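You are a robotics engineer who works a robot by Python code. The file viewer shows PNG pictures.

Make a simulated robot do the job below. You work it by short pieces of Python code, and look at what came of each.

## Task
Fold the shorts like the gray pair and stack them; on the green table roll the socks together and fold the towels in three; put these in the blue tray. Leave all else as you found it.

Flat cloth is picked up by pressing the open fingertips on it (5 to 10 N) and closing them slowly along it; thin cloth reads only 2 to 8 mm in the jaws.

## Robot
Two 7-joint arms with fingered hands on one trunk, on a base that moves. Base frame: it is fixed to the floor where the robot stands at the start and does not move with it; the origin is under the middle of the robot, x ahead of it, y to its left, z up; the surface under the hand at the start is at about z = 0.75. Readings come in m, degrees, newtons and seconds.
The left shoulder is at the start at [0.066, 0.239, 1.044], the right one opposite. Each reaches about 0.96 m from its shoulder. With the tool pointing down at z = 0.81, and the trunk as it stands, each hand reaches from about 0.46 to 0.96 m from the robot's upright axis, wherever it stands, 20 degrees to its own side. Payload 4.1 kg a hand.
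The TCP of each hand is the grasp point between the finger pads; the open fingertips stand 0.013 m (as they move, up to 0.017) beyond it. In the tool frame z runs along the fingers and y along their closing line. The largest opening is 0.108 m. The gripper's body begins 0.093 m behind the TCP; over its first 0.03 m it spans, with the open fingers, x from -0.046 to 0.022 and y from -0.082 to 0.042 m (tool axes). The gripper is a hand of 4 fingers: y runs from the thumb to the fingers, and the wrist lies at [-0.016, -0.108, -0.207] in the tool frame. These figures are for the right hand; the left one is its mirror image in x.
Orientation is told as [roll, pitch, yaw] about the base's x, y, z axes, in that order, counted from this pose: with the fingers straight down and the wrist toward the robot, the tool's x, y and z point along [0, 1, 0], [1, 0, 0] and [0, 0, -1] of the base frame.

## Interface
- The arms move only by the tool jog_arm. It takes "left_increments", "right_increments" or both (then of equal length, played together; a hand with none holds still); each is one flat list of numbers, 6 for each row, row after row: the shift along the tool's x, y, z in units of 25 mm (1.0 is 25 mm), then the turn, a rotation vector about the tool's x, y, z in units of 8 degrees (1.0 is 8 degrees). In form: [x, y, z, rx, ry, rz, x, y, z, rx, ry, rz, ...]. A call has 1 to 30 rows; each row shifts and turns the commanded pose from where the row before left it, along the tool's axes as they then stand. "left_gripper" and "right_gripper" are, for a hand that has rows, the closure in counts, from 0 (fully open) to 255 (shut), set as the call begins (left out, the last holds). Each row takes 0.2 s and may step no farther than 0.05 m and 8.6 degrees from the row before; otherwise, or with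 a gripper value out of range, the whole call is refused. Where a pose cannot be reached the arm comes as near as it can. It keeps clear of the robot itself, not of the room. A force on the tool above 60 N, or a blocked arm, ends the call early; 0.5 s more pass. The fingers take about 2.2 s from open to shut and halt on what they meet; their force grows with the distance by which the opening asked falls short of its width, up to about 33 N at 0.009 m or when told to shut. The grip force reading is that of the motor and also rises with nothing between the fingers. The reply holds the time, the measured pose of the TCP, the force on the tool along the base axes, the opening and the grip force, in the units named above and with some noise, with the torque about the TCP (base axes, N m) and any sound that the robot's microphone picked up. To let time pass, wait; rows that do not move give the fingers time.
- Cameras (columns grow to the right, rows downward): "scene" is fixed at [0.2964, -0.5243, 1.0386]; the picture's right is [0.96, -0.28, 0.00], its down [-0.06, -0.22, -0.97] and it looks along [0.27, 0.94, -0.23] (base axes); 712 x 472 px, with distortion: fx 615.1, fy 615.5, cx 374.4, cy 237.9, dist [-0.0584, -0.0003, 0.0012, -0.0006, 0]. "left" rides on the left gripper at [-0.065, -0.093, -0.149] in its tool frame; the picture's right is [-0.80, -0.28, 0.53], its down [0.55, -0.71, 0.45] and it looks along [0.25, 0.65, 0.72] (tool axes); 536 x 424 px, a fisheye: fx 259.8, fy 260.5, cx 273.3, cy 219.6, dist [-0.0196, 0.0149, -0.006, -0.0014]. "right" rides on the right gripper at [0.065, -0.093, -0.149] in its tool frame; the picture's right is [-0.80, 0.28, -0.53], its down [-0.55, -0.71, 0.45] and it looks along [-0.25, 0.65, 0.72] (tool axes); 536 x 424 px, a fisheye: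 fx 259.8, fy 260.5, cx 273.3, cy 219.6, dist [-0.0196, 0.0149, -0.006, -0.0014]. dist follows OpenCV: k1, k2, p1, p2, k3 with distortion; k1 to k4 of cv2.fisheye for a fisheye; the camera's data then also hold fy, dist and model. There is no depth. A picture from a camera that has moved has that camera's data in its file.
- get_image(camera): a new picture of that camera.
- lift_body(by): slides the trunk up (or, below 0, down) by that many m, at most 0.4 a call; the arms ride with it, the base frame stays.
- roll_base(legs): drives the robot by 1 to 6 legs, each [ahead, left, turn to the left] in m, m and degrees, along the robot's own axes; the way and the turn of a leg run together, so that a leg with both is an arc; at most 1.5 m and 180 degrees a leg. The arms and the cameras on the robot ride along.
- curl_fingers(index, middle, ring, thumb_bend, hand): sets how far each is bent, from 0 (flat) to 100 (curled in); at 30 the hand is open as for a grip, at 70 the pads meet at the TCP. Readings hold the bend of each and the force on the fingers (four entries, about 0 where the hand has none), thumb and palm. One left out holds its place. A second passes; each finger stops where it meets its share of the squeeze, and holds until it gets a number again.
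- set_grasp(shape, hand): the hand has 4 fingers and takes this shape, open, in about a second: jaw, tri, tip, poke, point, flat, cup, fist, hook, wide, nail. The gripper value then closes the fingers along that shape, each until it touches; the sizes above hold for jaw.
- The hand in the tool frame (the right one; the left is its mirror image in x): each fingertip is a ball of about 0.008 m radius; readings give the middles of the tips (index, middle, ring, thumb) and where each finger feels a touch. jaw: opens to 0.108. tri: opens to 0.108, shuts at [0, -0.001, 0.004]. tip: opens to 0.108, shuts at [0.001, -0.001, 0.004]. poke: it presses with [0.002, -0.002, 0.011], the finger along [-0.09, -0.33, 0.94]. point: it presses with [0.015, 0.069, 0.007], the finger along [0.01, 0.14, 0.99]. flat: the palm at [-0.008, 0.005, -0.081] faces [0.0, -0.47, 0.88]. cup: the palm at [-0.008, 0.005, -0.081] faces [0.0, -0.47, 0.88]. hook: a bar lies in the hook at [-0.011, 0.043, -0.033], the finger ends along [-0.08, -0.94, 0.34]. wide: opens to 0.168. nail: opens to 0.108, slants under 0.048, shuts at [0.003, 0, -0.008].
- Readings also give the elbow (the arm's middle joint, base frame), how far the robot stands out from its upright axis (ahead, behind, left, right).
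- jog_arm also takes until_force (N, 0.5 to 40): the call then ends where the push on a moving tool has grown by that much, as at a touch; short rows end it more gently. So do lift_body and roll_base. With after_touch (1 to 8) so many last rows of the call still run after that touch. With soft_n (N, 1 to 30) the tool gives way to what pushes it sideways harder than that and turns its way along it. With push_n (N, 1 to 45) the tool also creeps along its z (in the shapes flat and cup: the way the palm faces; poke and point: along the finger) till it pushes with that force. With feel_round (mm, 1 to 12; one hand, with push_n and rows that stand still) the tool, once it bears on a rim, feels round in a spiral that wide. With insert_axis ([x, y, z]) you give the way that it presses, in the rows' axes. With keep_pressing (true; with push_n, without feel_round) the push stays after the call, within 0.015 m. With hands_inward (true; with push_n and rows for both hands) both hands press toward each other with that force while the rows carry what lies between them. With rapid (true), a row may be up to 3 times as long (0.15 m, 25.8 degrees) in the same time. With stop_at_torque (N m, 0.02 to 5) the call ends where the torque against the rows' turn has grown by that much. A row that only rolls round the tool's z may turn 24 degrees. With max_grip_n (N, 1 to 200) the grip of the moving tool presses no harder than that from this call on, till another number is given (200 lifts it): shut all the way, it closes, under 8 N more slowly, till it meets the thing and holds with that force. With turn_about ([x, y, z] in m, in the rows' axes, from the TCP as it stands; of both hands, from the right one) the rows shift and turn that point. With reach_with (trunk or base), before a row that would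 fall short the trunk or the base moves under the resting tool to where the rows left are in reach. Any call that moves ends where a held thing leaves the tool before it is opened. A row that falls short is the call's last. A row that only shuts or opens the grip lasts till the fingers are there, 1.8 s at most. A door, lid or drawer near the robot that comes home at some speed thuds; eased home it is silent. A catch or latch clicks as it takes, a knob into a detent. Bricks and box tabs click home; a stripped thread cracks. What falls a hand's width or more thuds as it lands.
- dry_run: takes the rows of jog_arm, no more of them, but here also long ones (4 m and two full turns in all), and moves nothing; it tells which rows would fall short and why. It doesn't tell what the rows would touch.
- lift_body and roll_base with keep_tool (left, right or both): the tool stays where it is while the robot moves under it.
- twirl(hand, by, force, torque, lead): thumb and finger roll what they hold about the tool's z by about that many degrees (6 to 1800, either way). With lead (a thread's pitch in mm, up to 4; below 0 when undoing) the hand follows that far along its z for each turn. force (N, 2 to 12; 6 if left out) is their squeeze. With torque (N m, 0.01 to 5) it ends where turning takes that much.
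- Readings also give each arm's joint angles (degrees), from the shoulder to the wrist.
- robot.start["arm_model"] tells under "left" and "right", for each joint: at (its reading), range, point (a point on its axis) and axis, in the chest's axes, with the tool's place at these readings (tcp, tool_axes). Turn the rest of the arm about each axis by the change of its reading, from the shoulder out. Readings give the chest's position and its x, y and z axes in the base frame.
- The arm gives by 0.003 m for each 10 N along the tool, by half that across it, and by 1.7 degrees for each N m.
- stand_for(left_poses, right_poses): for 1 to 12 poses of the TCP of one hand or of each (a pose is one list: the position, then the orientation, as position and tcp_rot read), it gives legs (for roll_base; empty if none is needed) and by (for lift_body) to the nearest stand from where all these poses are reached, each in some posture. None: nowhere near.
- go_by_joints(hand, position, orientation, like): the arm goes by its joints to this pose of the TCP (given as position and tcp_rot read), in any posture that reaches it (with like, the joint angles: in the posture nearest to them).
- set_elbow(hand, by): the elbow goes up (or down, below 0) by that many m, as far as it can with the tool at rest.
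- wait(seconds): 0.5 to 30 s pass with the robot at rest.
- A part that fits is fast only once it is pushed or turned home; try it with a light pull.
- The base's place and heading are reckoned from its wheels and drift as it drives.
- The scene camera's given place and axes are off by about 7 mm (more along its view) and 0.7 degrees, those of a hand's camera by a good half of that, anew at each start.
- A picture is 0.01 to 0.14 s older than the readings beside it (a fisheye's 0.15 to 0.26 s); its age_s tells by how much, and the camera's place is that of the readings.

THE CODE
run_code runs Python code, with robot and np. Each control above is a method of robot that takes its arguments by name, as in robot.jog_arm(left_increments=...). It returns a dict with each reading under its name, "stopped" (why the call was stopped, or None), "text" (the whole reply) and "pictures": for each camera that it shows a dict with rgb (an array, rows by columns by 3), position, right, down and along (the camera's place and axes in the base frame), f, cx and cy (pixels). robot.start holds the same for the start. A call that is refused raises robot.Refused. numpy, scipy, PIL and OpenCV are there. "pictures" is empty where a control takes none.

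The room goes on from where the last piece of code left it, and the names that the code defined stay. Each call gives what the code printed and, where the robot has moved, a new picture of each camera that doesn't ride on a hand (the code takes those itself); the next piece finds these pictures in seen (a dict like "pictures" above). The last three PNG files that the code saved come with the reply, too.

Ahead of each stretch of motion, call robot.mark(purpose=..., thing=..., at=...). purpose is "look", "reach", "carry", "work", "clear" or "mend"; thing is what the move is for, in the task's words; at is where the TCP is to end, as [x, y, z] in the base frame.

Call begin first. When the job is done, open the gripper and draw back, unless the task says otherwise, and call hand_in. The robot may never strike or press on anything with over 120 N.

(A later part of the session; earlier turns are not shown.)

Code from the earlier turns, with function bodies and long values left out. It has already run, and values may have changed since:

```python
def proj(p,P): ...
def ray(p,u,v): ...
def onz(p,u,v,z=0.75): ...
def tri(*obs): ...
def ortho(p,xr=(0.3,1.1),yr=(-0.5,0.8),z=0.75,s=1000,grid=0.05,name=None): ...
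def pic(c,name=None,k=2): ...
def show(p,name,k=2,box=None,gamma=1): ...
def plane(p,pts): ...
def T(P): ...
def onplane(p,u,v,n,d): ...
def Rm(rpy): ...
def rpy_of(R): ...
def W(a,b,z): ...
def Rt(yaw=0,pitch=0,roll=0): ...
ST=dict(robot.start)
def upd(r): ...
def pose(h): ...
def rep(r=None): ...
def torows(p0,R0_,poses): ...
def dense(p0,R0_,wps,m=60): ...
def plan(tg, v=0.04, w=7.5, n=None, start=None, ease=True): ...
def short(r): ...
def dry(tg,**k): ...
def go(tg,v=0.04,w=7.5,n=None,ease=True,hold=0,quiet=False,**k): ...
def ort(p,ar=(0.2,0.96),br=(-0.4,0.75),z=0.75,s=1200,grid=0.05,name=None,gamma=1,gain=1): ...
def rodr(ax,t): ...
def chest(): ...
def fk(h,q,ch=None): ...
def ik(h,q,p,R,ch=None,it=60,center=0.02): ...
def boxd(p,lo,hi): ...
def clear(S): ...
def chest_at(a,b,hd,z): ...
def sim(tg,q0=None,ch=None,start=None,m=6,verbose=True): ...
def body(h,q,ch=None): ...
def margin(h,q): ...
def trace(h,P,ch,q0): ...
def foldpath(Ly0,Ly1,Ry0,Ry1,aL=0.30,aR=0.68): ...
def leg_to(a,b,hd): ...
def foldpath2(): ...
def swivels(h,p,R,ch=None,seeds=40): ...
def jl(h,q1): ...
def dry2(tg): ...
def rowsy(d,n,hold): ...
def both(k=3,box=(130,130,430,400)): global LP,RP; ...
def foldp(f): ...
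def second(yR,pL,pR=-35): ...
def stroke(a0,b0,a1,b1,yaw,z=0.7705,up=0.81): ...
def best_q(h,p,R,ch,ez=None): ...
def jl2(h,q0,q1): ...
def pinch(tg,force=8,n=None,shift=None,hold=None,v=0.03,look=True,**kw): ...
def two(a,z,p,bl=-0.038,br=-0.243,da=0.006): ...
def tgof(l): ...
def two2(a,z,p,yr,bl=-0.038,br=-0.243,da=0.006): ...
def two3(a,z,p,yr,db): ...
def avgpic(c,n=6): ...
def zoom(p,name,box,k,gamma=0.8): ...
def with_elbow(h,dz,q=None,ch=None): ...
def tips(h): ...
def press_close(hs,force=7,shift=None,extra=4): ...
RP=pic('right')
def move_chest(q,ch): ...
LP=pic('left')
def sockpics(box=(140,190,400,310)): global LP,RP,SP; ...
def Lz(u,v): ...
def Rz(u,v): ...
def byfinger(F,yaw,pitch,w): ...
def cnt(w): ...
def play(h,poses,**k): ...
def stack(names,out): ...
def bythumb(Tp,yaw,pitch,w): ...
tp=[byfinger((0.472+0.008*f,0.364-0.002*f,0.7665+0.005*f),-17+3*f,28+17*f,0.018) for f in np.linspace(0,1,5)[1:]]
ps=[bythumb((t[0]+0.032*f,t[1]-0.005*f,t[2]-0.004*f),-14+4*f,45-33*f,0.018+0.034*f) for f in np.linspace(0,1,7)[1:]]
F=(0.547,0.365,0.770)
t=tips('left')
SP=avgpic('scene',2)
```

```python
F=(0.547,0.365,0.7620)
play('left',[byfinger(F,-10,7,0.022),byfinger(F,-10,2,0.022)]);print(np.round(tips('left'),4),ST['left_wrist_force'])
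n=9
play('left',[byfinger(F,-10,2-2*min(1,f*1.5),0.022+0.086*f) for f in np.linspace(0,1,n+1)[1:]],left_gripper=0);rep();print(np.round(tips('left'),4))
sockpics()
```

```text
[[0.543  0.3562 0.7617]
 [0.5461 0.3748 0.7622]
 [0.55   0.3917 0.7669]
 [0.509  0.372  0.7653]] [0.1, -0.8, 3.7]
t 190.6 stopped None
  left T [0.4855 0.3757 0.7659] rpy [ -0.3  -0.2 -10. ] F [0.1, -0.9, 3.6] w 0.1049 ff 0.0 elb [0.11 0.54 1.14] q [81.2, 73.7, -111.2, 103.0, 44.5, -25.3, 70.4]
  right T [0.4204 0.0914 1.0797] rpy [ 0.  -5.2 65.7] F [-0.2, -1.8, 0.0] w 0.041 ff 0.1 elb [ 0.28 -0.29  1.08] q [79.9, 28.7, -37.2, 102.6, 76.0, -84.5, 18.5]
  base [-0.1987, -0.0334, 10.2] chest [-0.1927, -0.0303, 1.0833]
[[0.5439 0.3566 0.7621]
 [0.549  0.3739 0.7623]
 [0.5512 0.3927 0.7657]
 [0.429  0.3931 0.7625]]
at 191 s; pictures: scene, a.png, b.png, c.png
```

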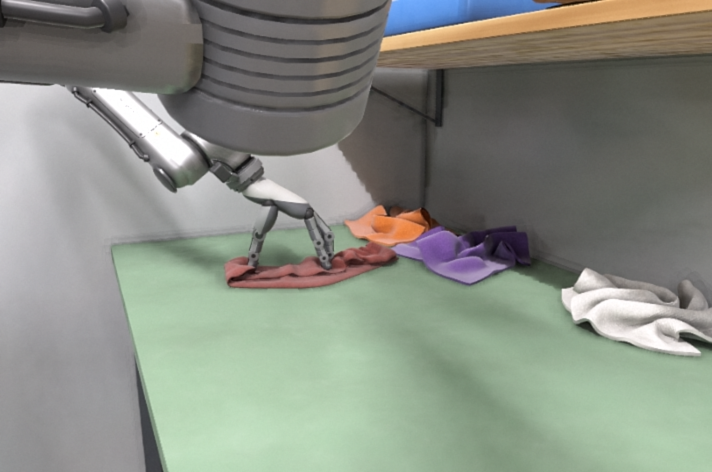

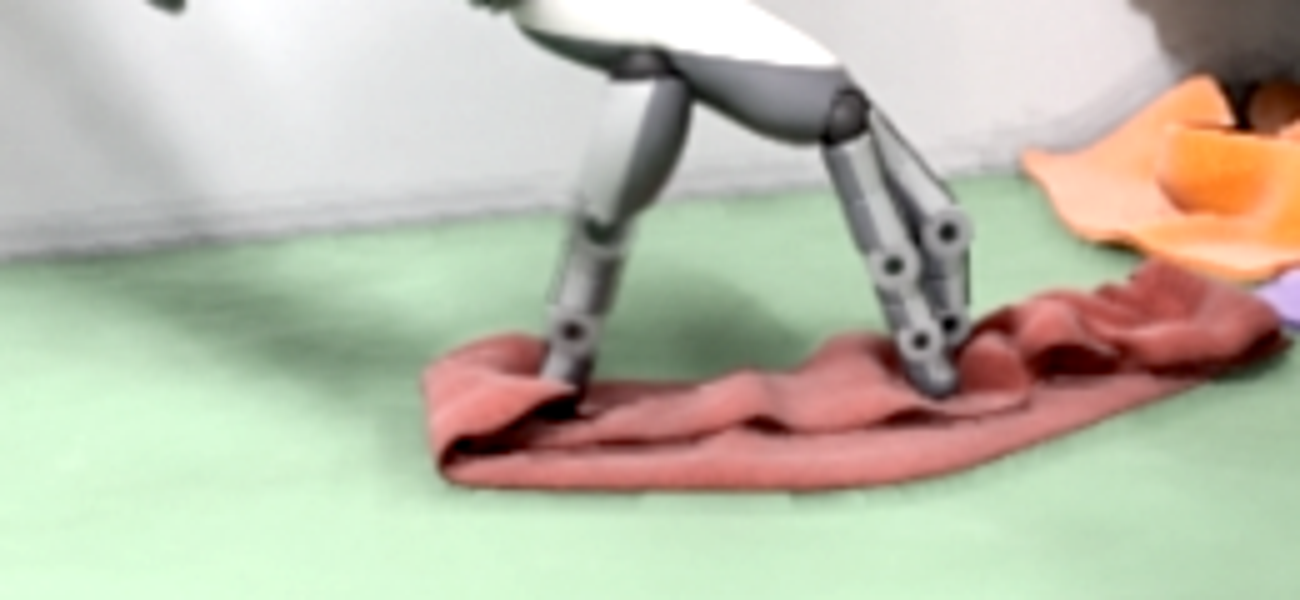

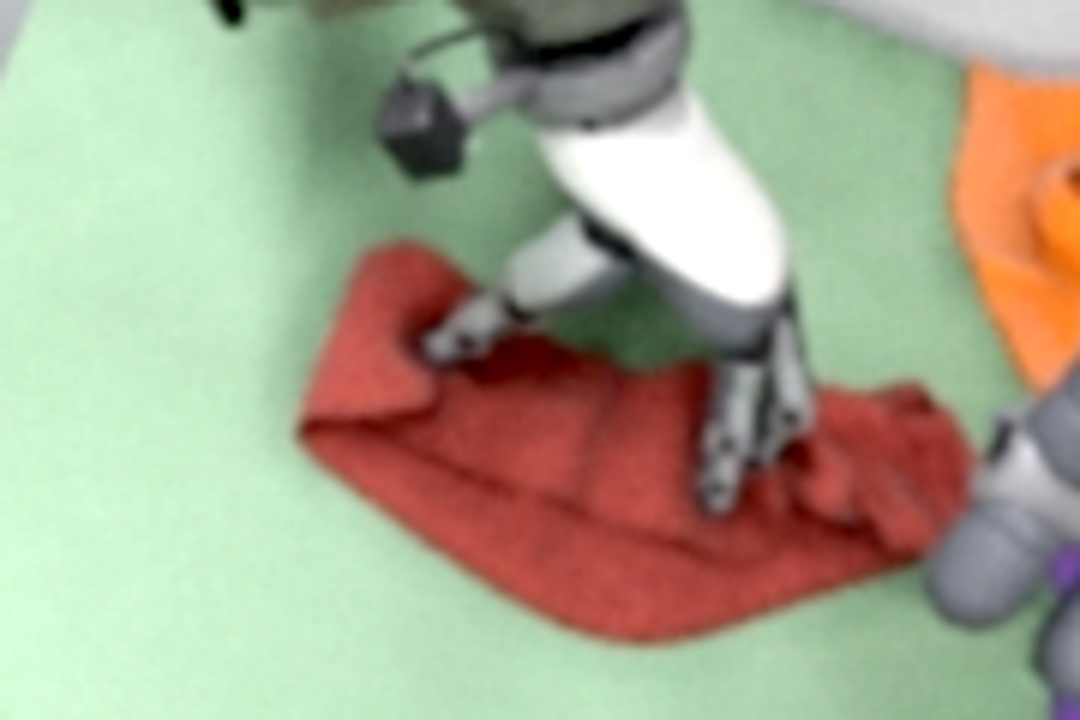

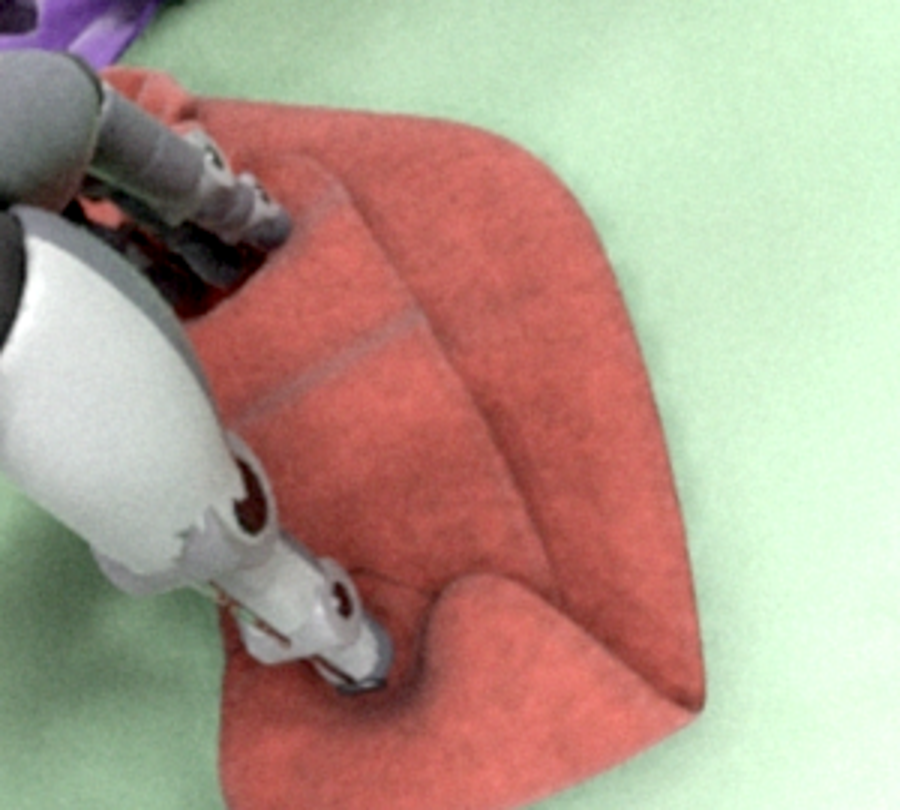

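```python
import inspect
sockpics()
print(tips('left'))
```

```text
[[0.54388967 0.35655937 0.76205787]
 [0.54898447 0.37394004 0.76227059]
 [0.55115721 0.39266529 0.76566825]
 [0.42898221 0.39307204 0.76245694]]
at 191 s; pictures: a.png, b.png, c.png
```

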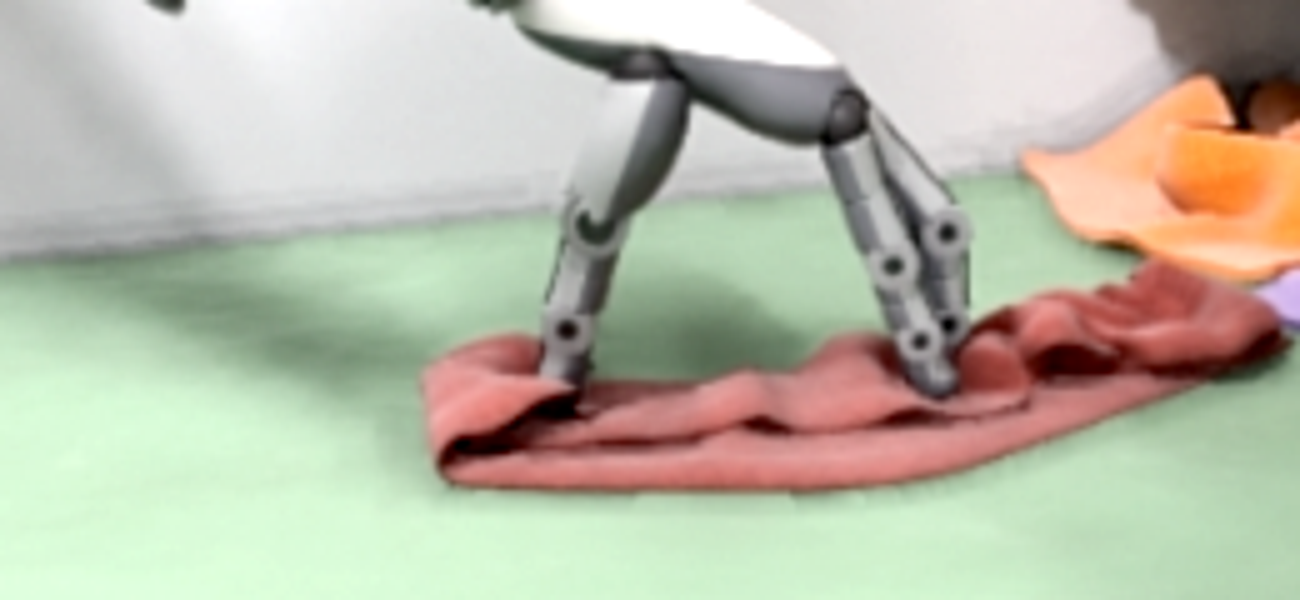

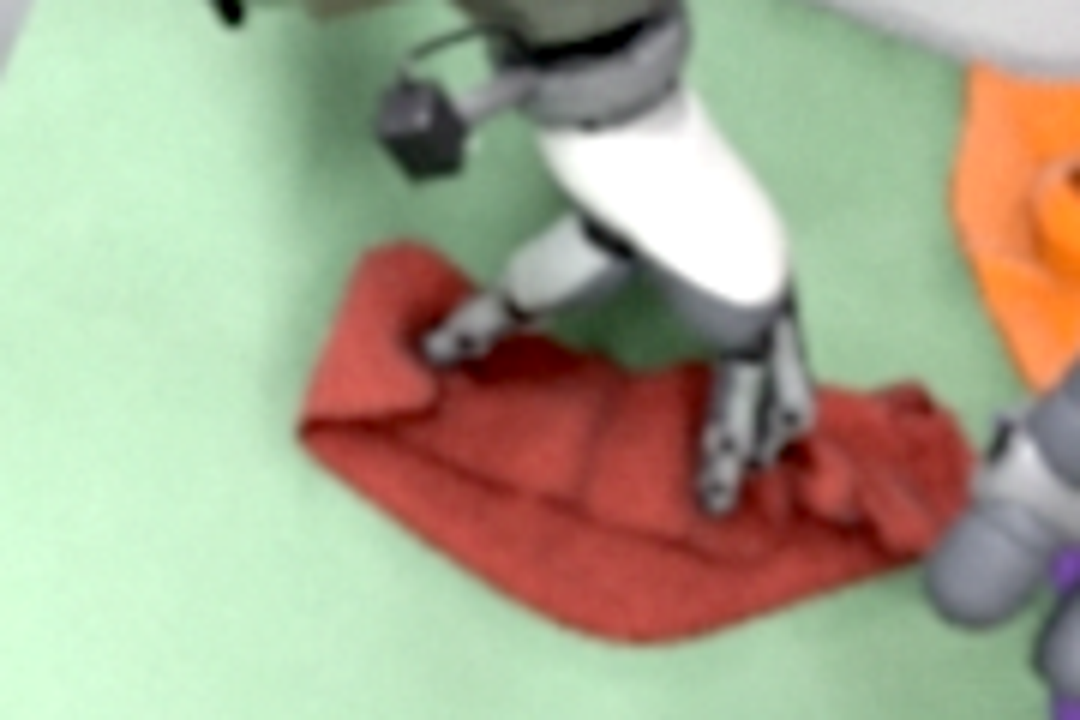

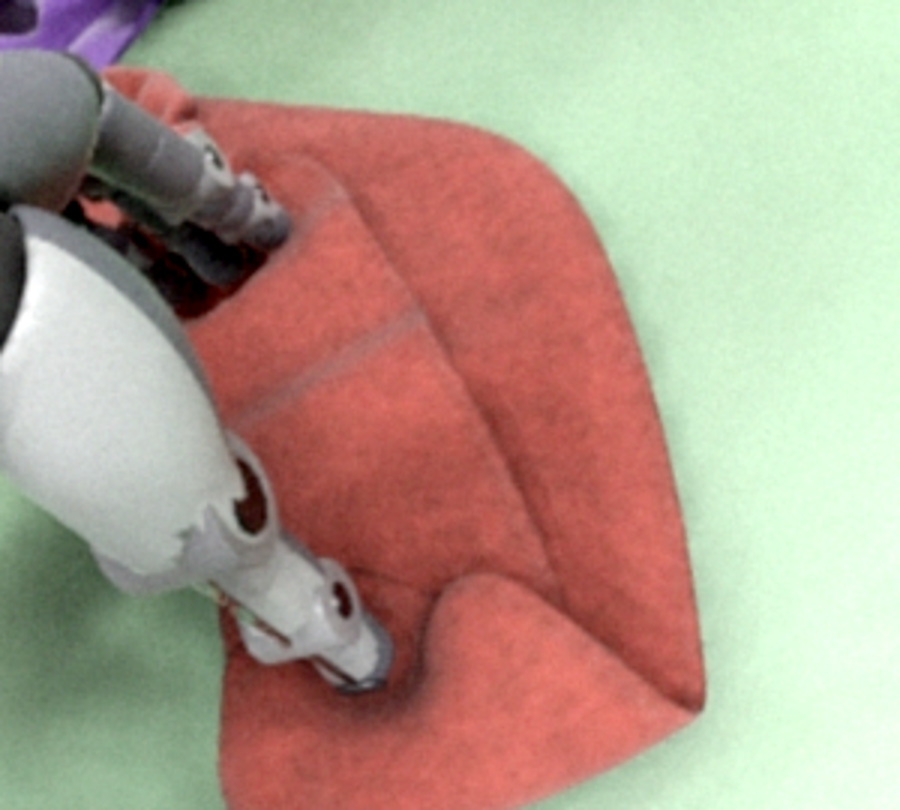

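```python
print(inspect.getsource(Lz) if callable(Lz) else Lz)
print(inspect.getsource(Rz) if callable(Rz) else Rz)
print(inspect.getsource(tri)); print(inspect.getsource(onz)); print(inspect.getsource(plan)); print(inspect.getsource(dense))
ort(LP,(0.34,0.56),(0.27,0.47),z=0.756,s=4000,grid=0.02,name='a.png')
ort(RP,(0.34,0.72),(0.25,0.50),z=0.756,s=2800,grid=0.02,name='b.png')
print({k:ST[k] for k in ST if k.startswith('left')})
```

```text
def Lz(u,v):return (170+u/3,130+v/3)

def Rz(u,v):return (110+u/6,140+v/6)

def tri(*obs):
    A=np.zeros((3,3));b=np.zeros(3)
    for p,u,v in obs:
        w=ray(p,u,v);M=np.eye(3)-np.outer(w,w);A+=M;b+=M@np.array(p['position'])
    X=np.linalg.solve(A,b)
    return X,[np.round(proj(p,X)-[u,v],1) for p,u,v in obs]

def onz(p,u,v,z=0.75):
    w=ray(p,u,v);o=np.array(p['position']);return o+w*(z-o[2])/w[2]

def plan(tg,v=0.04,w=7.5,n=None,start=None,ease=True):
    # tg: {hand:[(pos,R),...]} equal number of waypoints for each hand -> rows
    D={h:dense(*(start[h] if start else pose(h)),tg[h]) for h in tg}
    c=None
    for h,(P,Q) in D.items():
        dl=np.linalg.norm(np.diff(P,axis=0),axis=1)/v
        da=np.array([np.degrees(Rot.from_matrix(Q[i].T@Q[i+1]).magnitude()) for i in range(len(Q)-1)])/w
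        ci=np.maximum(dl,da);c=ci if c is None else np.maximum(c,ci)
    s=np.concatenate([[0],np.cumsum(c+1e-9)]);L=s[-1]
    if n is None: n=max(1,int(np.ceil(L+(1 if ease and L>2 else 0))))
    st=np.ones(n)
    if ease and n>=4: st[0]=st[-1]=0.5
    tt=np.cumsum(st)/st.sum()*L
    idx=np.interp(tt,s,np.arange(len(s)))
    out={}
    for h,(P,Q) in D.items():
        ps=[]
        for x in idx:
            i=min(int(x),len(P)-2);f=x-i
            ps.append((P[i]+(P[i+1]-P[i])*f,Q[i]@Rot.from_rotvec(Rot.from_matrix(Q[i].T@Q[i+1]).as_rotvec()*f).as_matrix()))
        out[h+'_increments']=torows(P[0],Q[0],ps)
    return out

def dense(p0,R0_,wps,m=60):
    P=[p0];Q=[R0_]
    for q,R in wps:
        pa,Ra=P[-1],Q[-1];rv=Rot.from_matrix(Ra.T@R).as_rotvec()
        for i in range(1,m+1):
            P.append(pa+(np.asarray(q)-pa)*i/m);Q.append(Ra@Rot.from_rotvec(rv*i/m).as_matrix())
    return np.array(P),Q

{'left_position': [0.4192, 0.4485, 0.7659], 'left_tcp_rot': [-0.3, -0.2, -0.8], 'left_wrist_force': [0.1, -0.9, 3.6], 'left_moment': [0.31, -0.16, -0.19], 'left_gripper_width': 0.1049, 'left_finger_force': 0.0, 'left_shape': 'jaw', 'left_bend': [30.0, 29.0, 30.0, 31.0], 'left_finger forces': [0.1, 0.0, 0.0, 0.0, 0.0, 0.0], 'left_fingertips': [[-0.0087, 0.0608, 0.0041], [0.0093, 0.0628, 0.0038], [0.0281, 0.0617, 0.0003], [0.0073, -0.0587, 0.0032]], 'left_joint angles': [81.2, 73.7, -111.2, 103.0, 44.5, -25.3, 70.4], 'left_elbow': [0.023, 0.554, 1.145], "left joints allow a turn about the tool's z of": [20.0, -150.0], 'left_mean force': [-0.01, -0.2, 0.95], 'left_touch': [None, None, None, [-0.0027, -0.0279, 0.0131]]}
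at 191 s; pictures: a.png, b.png
```

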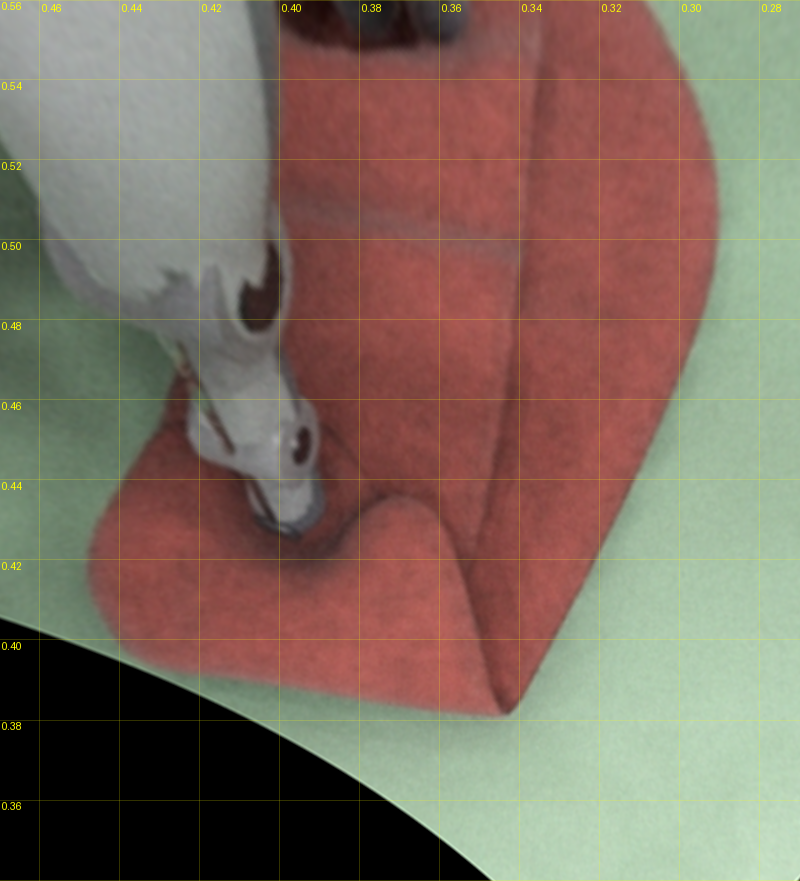

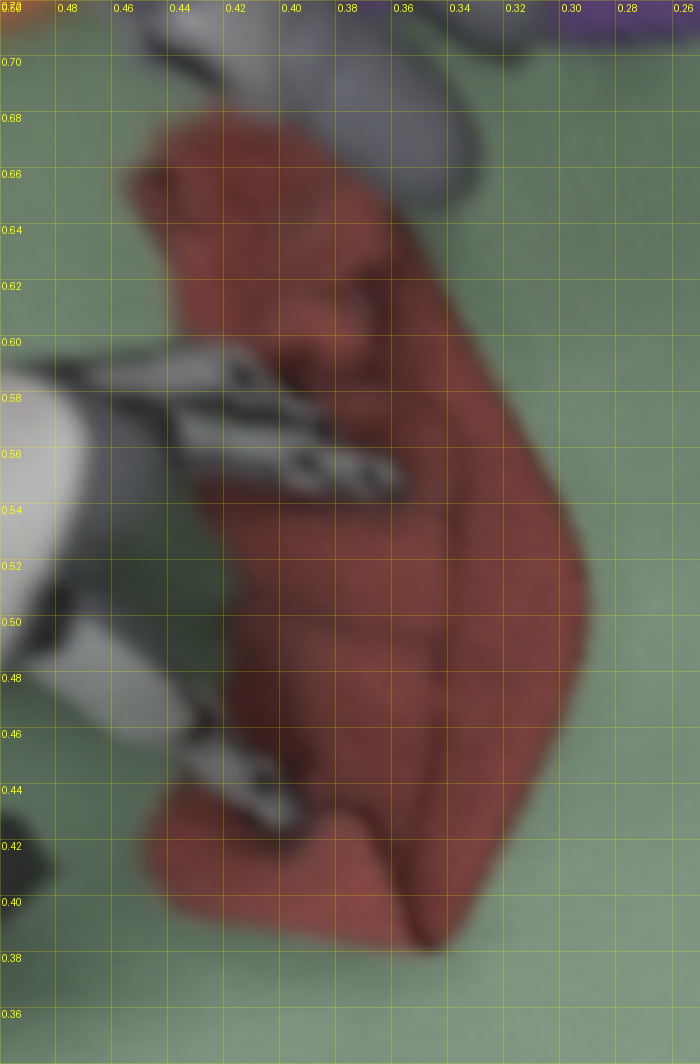

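```python
print(ST['right_gripper_width'],ST['right_fingertips'])
def tipoff(w,who,h='left'):
    f=np.clip(w/0.1076,0,1);arc=4*f*(1-f);s=-1 if h=='left' else 1
    if who=='T': return np.array([s*(0.001-0.008*f),-(0.009+0.052*f),0.003-0.001*f+0.005*arc])
    return np.array([0,0.008+0.0535*f,0.004+0.0045*arc])
def anch(who,P,yaw,pitch,w,h='left',roll=0):
    R=Rt(yaw,pitch,roll);return (W(*P)-R@tipoff(w,who,h),R)
def other(ps,w,who,h='left'): return np.round(T(ps[0]+ps[1]@tipoff(w,who,h)),4)
print(tipoff(0.041,'T','right'),tipoff(0.041,'F','right'))
Th=(0.429,0.393,0.7622)
for w,p in [(0.105,0),(0.09,-7),(0.06,-12),(0.03,-20),(0.004,-22),(0.004,0),(0.004,15)]:
    ps=anch('T',Th,-10,p,w);print(w,p,other(ps,w,'F'))
for p in [25,40,50,60]:
    print(p);q,_,_,_=sim({'left':[anch('F',(0.447,0.39,0.763),-10,0,0.004),anch('F',(0.50,0.38,0.768),-10,p,0.004)]});print(np.round(q['left']))
print([j['range'] for j in robot.start['arm_model']['left']['joints']] if 'joints' in robot.start['arm_model']['left'] else robot.start['arm_model']['left'])
```

```text
0.041 [[0.0087, 0.0281, 0.0032], [-0.01, 0.028, 0.0034], [-0.028, 0.0273, 0.0002], [-0.002, -0.029, 0.003]]
[-0.00204833 -0.02881413  0.00733593] [0.         0.02838569 0.00824528]
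0.105 0 [0.5459 0.3655 0.7603]
0.09 -7 [0.5311 0.3692 0.7735]
0.06 -12 [0.5017 0.3767 0.7769]
0.03 -20 [0.472  0.3842 0.7773]
0.004 -22 [0.4486 0.3903 0.7691]
0.004 0 [0.4497 0.3901 0.7612]
0.004 15 [0.4488 0.3902 0.7559]
25
err {'left': np.float64(0.0)} clear {'left': (np.float64(0.057), 'palm-table', 2.0)} mutual (np.float64(0.205), 'cam/fing', 2.0)
[ 82.  61. -97.  82.  95. -55.  26.]
40
err {'left': np.float64(0.0)} clear {'left': (np.float64(0.041), 'palm-table', 2.0)} mutual (np.float64(0.204), 'cam/fing', 1.8)
[ 83.  49. -97.  61. 106. -73.  13.]
50
err {'left': np.float64(0.0001)} clear {'left': (np.float64(0.028), 'palm-table', 2.0)} mutual (np.float64(0.174), 'fore/fing', 2.0)
[ 81.  36. -95.  34. 109. -88.   0.]
60
err {'left': np.float64(0.0289)} clear {'left': (np.float64(0.025), 'palm-table', 2.0)} mutual (np.float64(0.139), 'fore/fing', 2.0)
[  78.   24.  -77.   13.   89. -101.   -9.]
{'at': [-11.87, 68.26, 30.35, 139.91, 67.39, -87.07, 33.47], 'range': [[-66.0, 170.0], [-23.0, 147.0], [-147.0, 147.0], [2.0, 144.0], [-164.0, 164.0], [-115.0, 115.0], [-172.0, 172.0]], 'point': [[0.0667, 0.1636, 0.0008], [0.0622, 0.237, 0.0014], [0.0475, 0.3433, -0.0395], [0.0423, 0.599, -0.1256], [0.1353, 0.5653, -0.0769], [0.3195, 0.4955, 0.0489], [0.3529, 0.4957, 0.0052]], 'axis': [[0.0009, -0.9547, -0.2974], [0.9792, 0.0612, -0.1934], [0.1282, -0.9256, 0.3561], [0.3591, -0.2914, -0.8867], [-0.6934, 0.5527, -0.4624], [-0.4386, -0.8328, -0.3376], [-0.6064, -0.003, 0.7952]], 'slides': [False, False, False, False, False, False, False], 'tcp': [0.4289, 0.4801, -0.1575], 'tool_axes': [[0.0001, 1.0, 0.0038], [1.0, -0.0001, 0.0058], [0.0058, 0.0038, -1.0]]}
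at 191 s; pictures: none, as the robot has not moved
```

```python
def tipoff(w,who,h='left'):
    f=np.clip(w/0.1076,0,1);s=-1 if h=='left' else 1
    if who=='T': return np.array([s*(0.001-0.008*f),-(0.009+0.052*f),0.003])
    return np.array([0,0.008+0.0535*f,0.0038])
def sched(w0,w1,n,rate=0.0098):
    return [ (max(w1,w0-rate*(i+1)) if w1<w0 else min(w1,w0+rate*(i+1))) for i in range(n)]
robot.mark(purpose='work',thing='socks: step the fingers onto the folded toe to roll on',at=[float(x) for x in W(0.425,0.395,0.766)])
Th=(0.429,0.393,0.7622)
ws=sched(0.105,0.004,11)
pit=[-6,-8,-10,-11,-12,-14,-16,-19,-22,-22,-18]
ps=[anch('T',Th,-10,p,w) for w,p in zip(ws,pit)]
ps+=[anch('T',Th,-10,-10,0.004),anch('T',Th,-10,-2,0.004)]
Fp=(0.4485,0.3895,0.7622)
ps+=[anch('F',Fp,-10,6,0.004),anch('F',Fp,-10,13,0.004)]
r=play('left',ps,left_gripper=cnt(0.004));rep();print(tips('left'))
sockpics()
```

```text
t 194.8 stopped None
  left T [0.4389 0.3915 0.7672] rpy [ -0.1  13.  -10. ] F [0.3, 0.3, 0.1] w 0.0094 ff 24.8 elb [0.12 0.53 1.19] q [92.5, 73.1, -121.2, 105.7, 71.8, -30.5, 51.6]
  right T [0.42   0.0919 1.08  ] rpy [ 0.  -5.2 65.7] F [-0.7, -0.8, 0.4] w 0.041 ff 0.1 elb [ 0.28 -0.29  1.08] q [79.9, 28.7, -37.2, 102.6, 76.0, -84.5, 18.5]
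  base [-0.1988, -0.0334, 10.2] chest [-0.193, -0.0302, 1.0834]
[[0.44376143 0.3827839  0.76320252]
 [0.44951692 0.39953776 0.76181584]
 [0.4523085  0.4166161  0.76399006]
 [0.431722   0.39100217 0.76790062]]
at 196 s; pictures: scene, a.png, b.png, c.png
```

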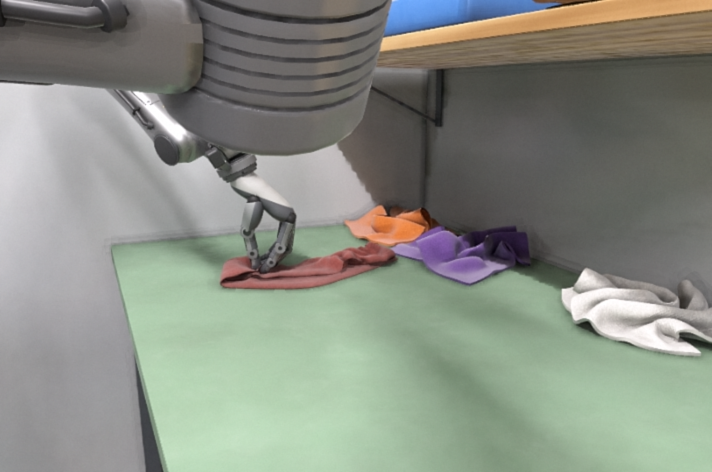

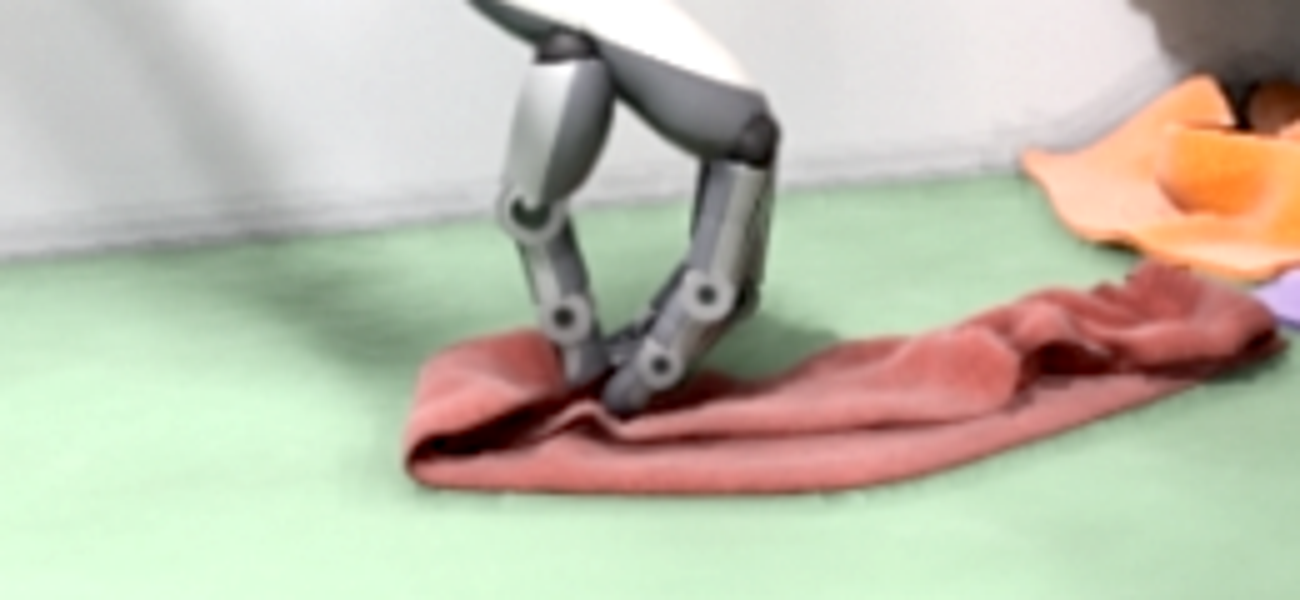

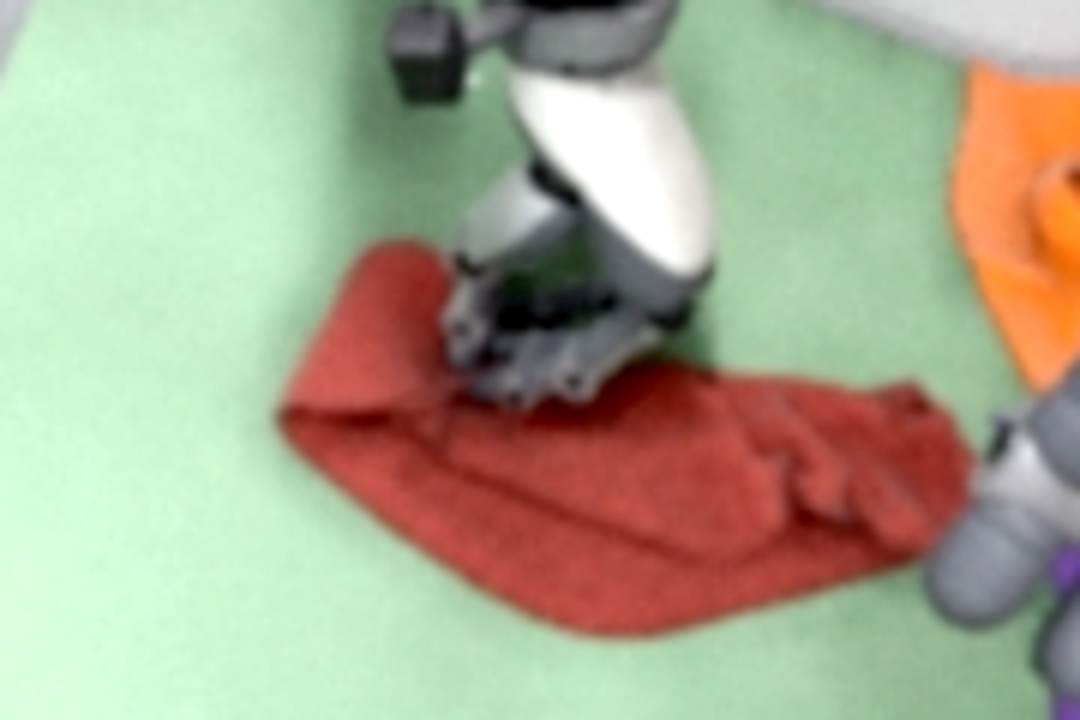

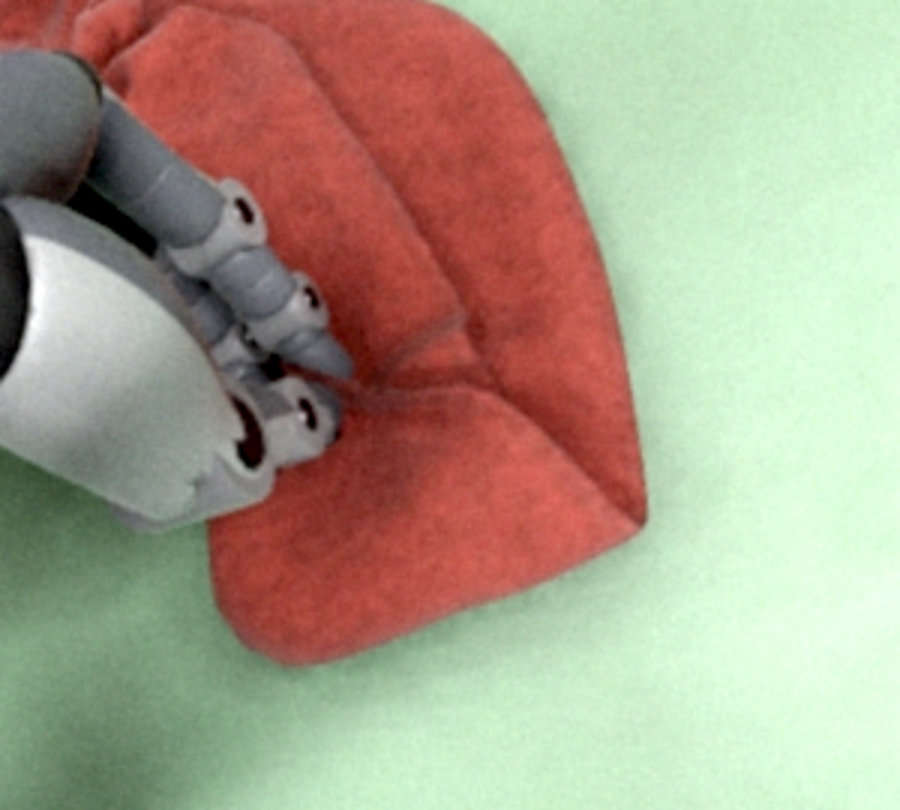

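```python
robot.mark(purpose='reach',thing='socks: rear fold, to turn the roll over',at=[float(x) for x in W(0.39,0.40,0.766)])
ws=sched(0.009,0.036,6)
zs=[0.767,0.768,0.771,0.776,0.782,0.787]
pit=[8,2,-2,-4,-4,-4]
ps=[anch('T',(0.4317,0.391,z),-10,p,w) for w,p,z in zip(ws,pit,zs)]
r=play('left',ps,left_gripper=cnt(0.036));rep();print(tips('left'))
sockpics()
```

```text
t 197.5 stopped None
  left T [0.4581 0.384  0.7909] rpy [  0.   -3.9 -10.3] F [0.0, -0.4, 0.1] w 0.0378 ff 0.0 elb [0.07 0.57 1.15] q [78.6, 80.5, -107.8, 110.1, 35.3, -26.6, 75.0]
  right T [0.4204 0.0916 1.0796] rpy [ 0.  -5.2 65.7] F [-1.2, -1.4, 0.9] w 0.041 ff 0.1 elb [ 0.28 -0.29  1.08] q [79.9, 28.7, -37.1, 102.6, 76.1, -84.5, 18.5]
  base [-0.1988, -0.0334, 10.2] chest [-0.1928, -0.03, 1.0834]
[[0.48203125 0.37172102 0.78804504]
 [0.48608191 0.38948299 0.78940325]
 [0.48959026 0.40673368 0.79283618]
 [0.433619   0.39058117 0.78637209]]
at 197 s; pictures: scene, a.png, b.png, c.png
```

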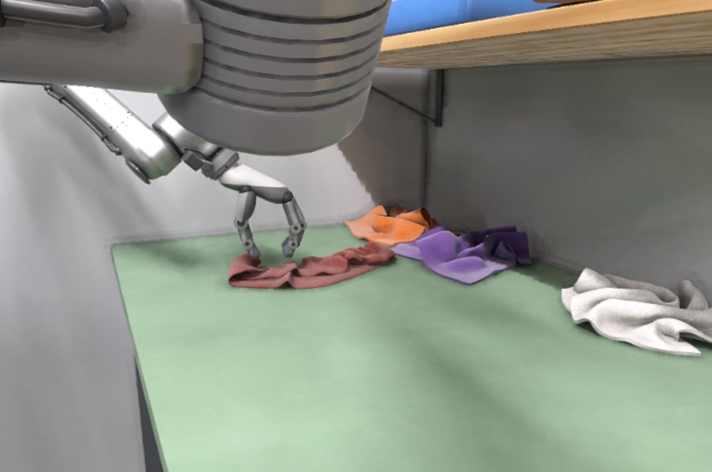

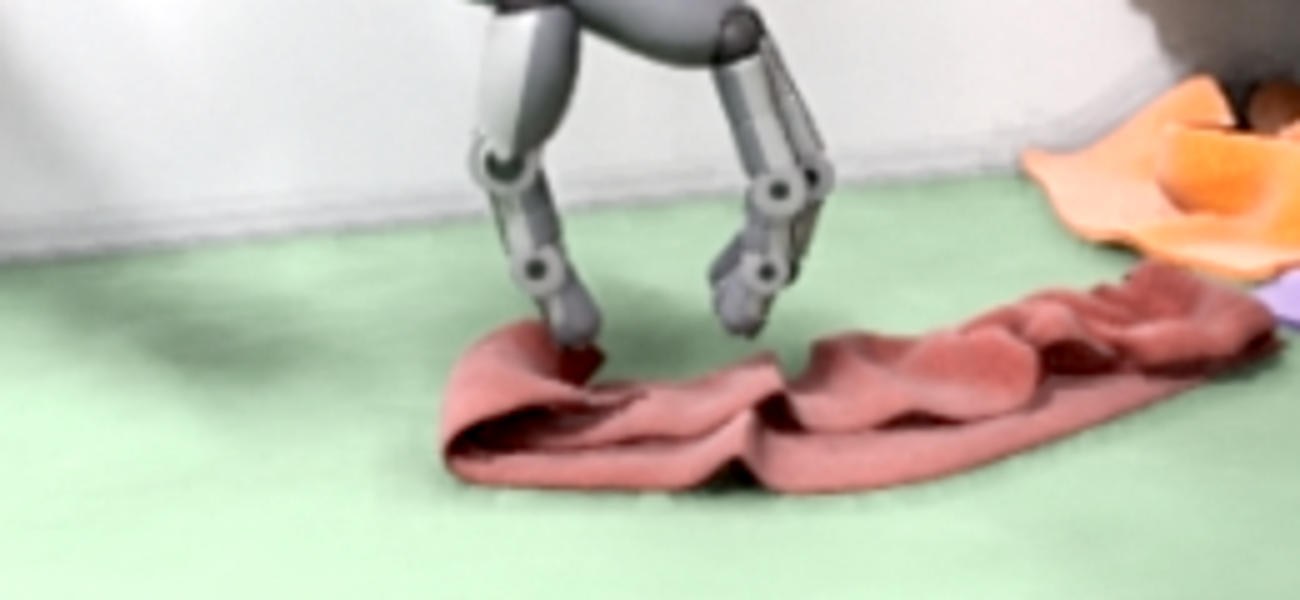

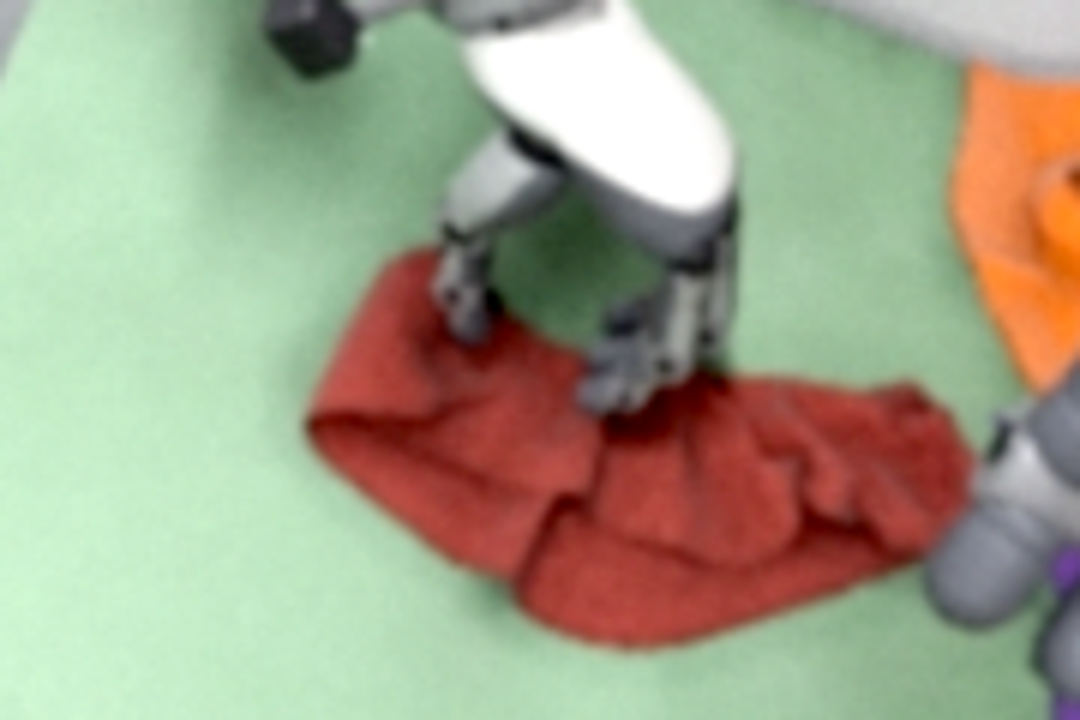

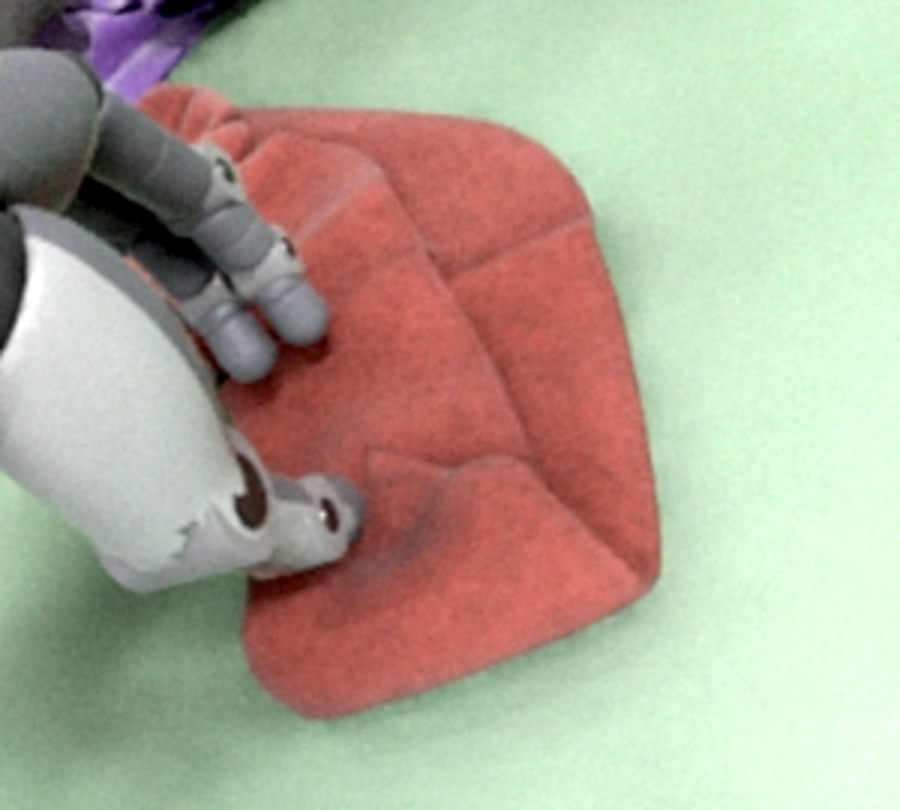

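```python
for nm,l,r_,s in [('right corner',(660,575),(310,425),(445,460)),('left corner',(290,705),(400,252),(490,335))]:
    X,e=tri((LP,*Lz(*l)),(RP,*Rz(*r_)),(SP,140+s[0]/5,190+s[1]/5));print(nm,np.round(T(X),3),e)
ort(LP,(0.34,0.60),(0.27,0.47),z=0.762,s=3500,grid=0.02,name='a.png')
ort(RP,(0.34,0.72),(0.25,0.50),z=0.758,s=2800,grid=0.02,name='b.png')
```

```text
right corner [0.387 0.344 0.759] [array([-2.2, -0.2]), array([0.8, 1.3]), array([-2.5, -0.3])]
left corner [0.414 0.429 0.772] [array([-0. , -6.3]), array([3. , 0.1]), array([-6.8,  1.7])]
at 197 s; pictures: a.png, b.png
```

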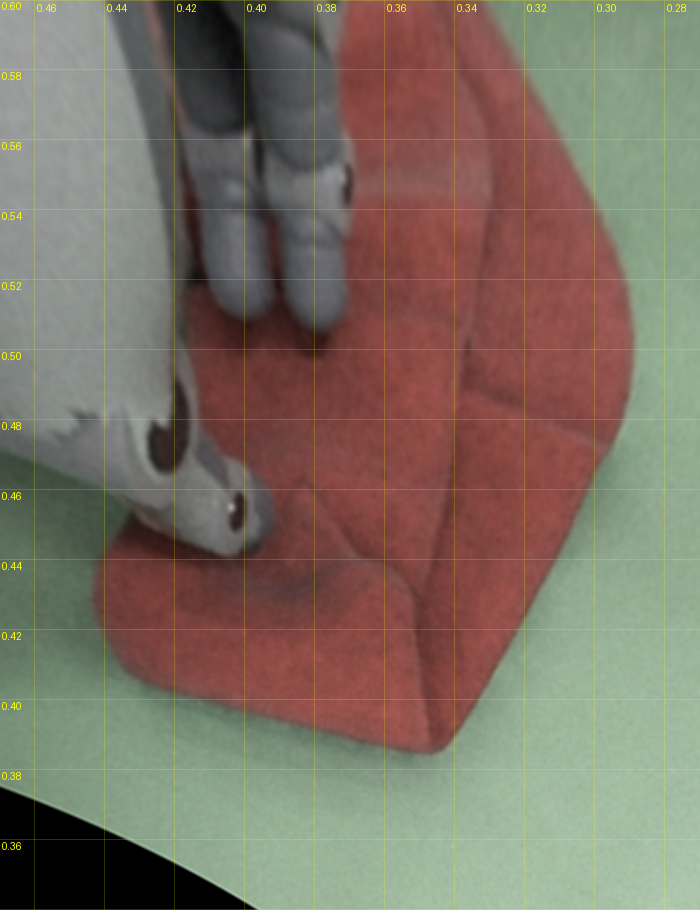

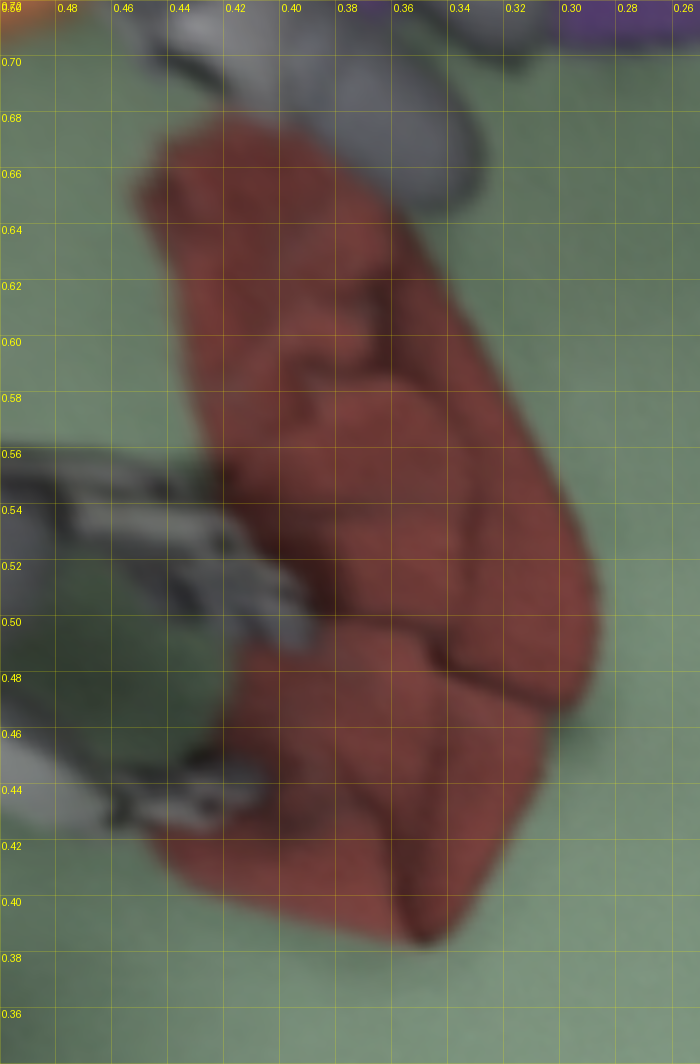

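```python
def fwd(yaw): return np.array([np.cos(np.radians(yaw)),np.sin(np.radians(yaw)),0.])
def pinch_rear(F,yaw,w,zup,p0=-3,p1=22,via=None):
    F=np.array(F,float)
    up=F.copy();up[2]=zup
    wps=(via or [])+[anch('F',up,yaw,p0,w),anch('F',F,yaw,p0,w)]
    go({'left':wps},v=0.025,quiet=True,left_gripper=cnt(w))
    print('down',np.round(tips('left'),4).tolist(),ST['left_wrist_force'])
    n=int(np.ceil((w-0.004)/0.0098))
    ws=sched(w,0.004,n)
    ps=[anch('F',F,yaw,p0+(p1-p0)*((i+1)/n)**1.4*0.85,x) for i,x in enumerate(ws)]
    ps+=[anch('F',F,yaw,p1,0.004)]*3
    play('left',ps,left_gripper=255)
    for i in range(2):
        if ST['left_finger_force']<20: upd(robot.jog_arm(left_increments=[0.]*12))
    rep();print(np.round(tips('left'),4))
F1=(0.422,0.381,0.7625)
pinch_rear(F1,-14,0.037,0.792,via=[anch('F',(0.47,0.381,0.797),-11,-3,0.037)])
sockpics()
```

```text
down [[0.419, 0.3729, 0.764], [0.4242, 0.3904, 0.7653], [0.4274, 0.4078, 0.7692], [0.3719, 0.3948, 0.7626]] [0.3, 1.0, 4.9]
t 201.7 stopped None
  left T [0.4151 0.383  0.7693] rpy [  0.1  22.2 -13.8] F [-0.7, 0.6, 5.8] w 0.0 ff 33.4 elb [0.13 0.51 1.2 ] q [96.2, 70.1, -122.1, 104.6, 88.4, -37.5, 37.4]
  right T [0.42   0.0915 1.0799] rpy [ 0.  -5.2 65.7] F [0.4, -1.9, 0.1] w 0.041 ff 0.0 elb [ 0.28 -0.29  1.08] q [79.9, 28.6, -37.2, 102.5, 76.0, -84.5, 18.5]
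  base [-0.1988, -0.0334, 10.2] chest [-0.1931, -0.0307, 1.0832]
[[0.4135 0.3748 0.7649]
 [0.4191 0.3933 0.762 ]
 [0.4211 0.4102 0.7692]
 [0.4035 0.3862 0.7686]]
at 202 s; pictures: scene, a.png, b.png, c.png
```

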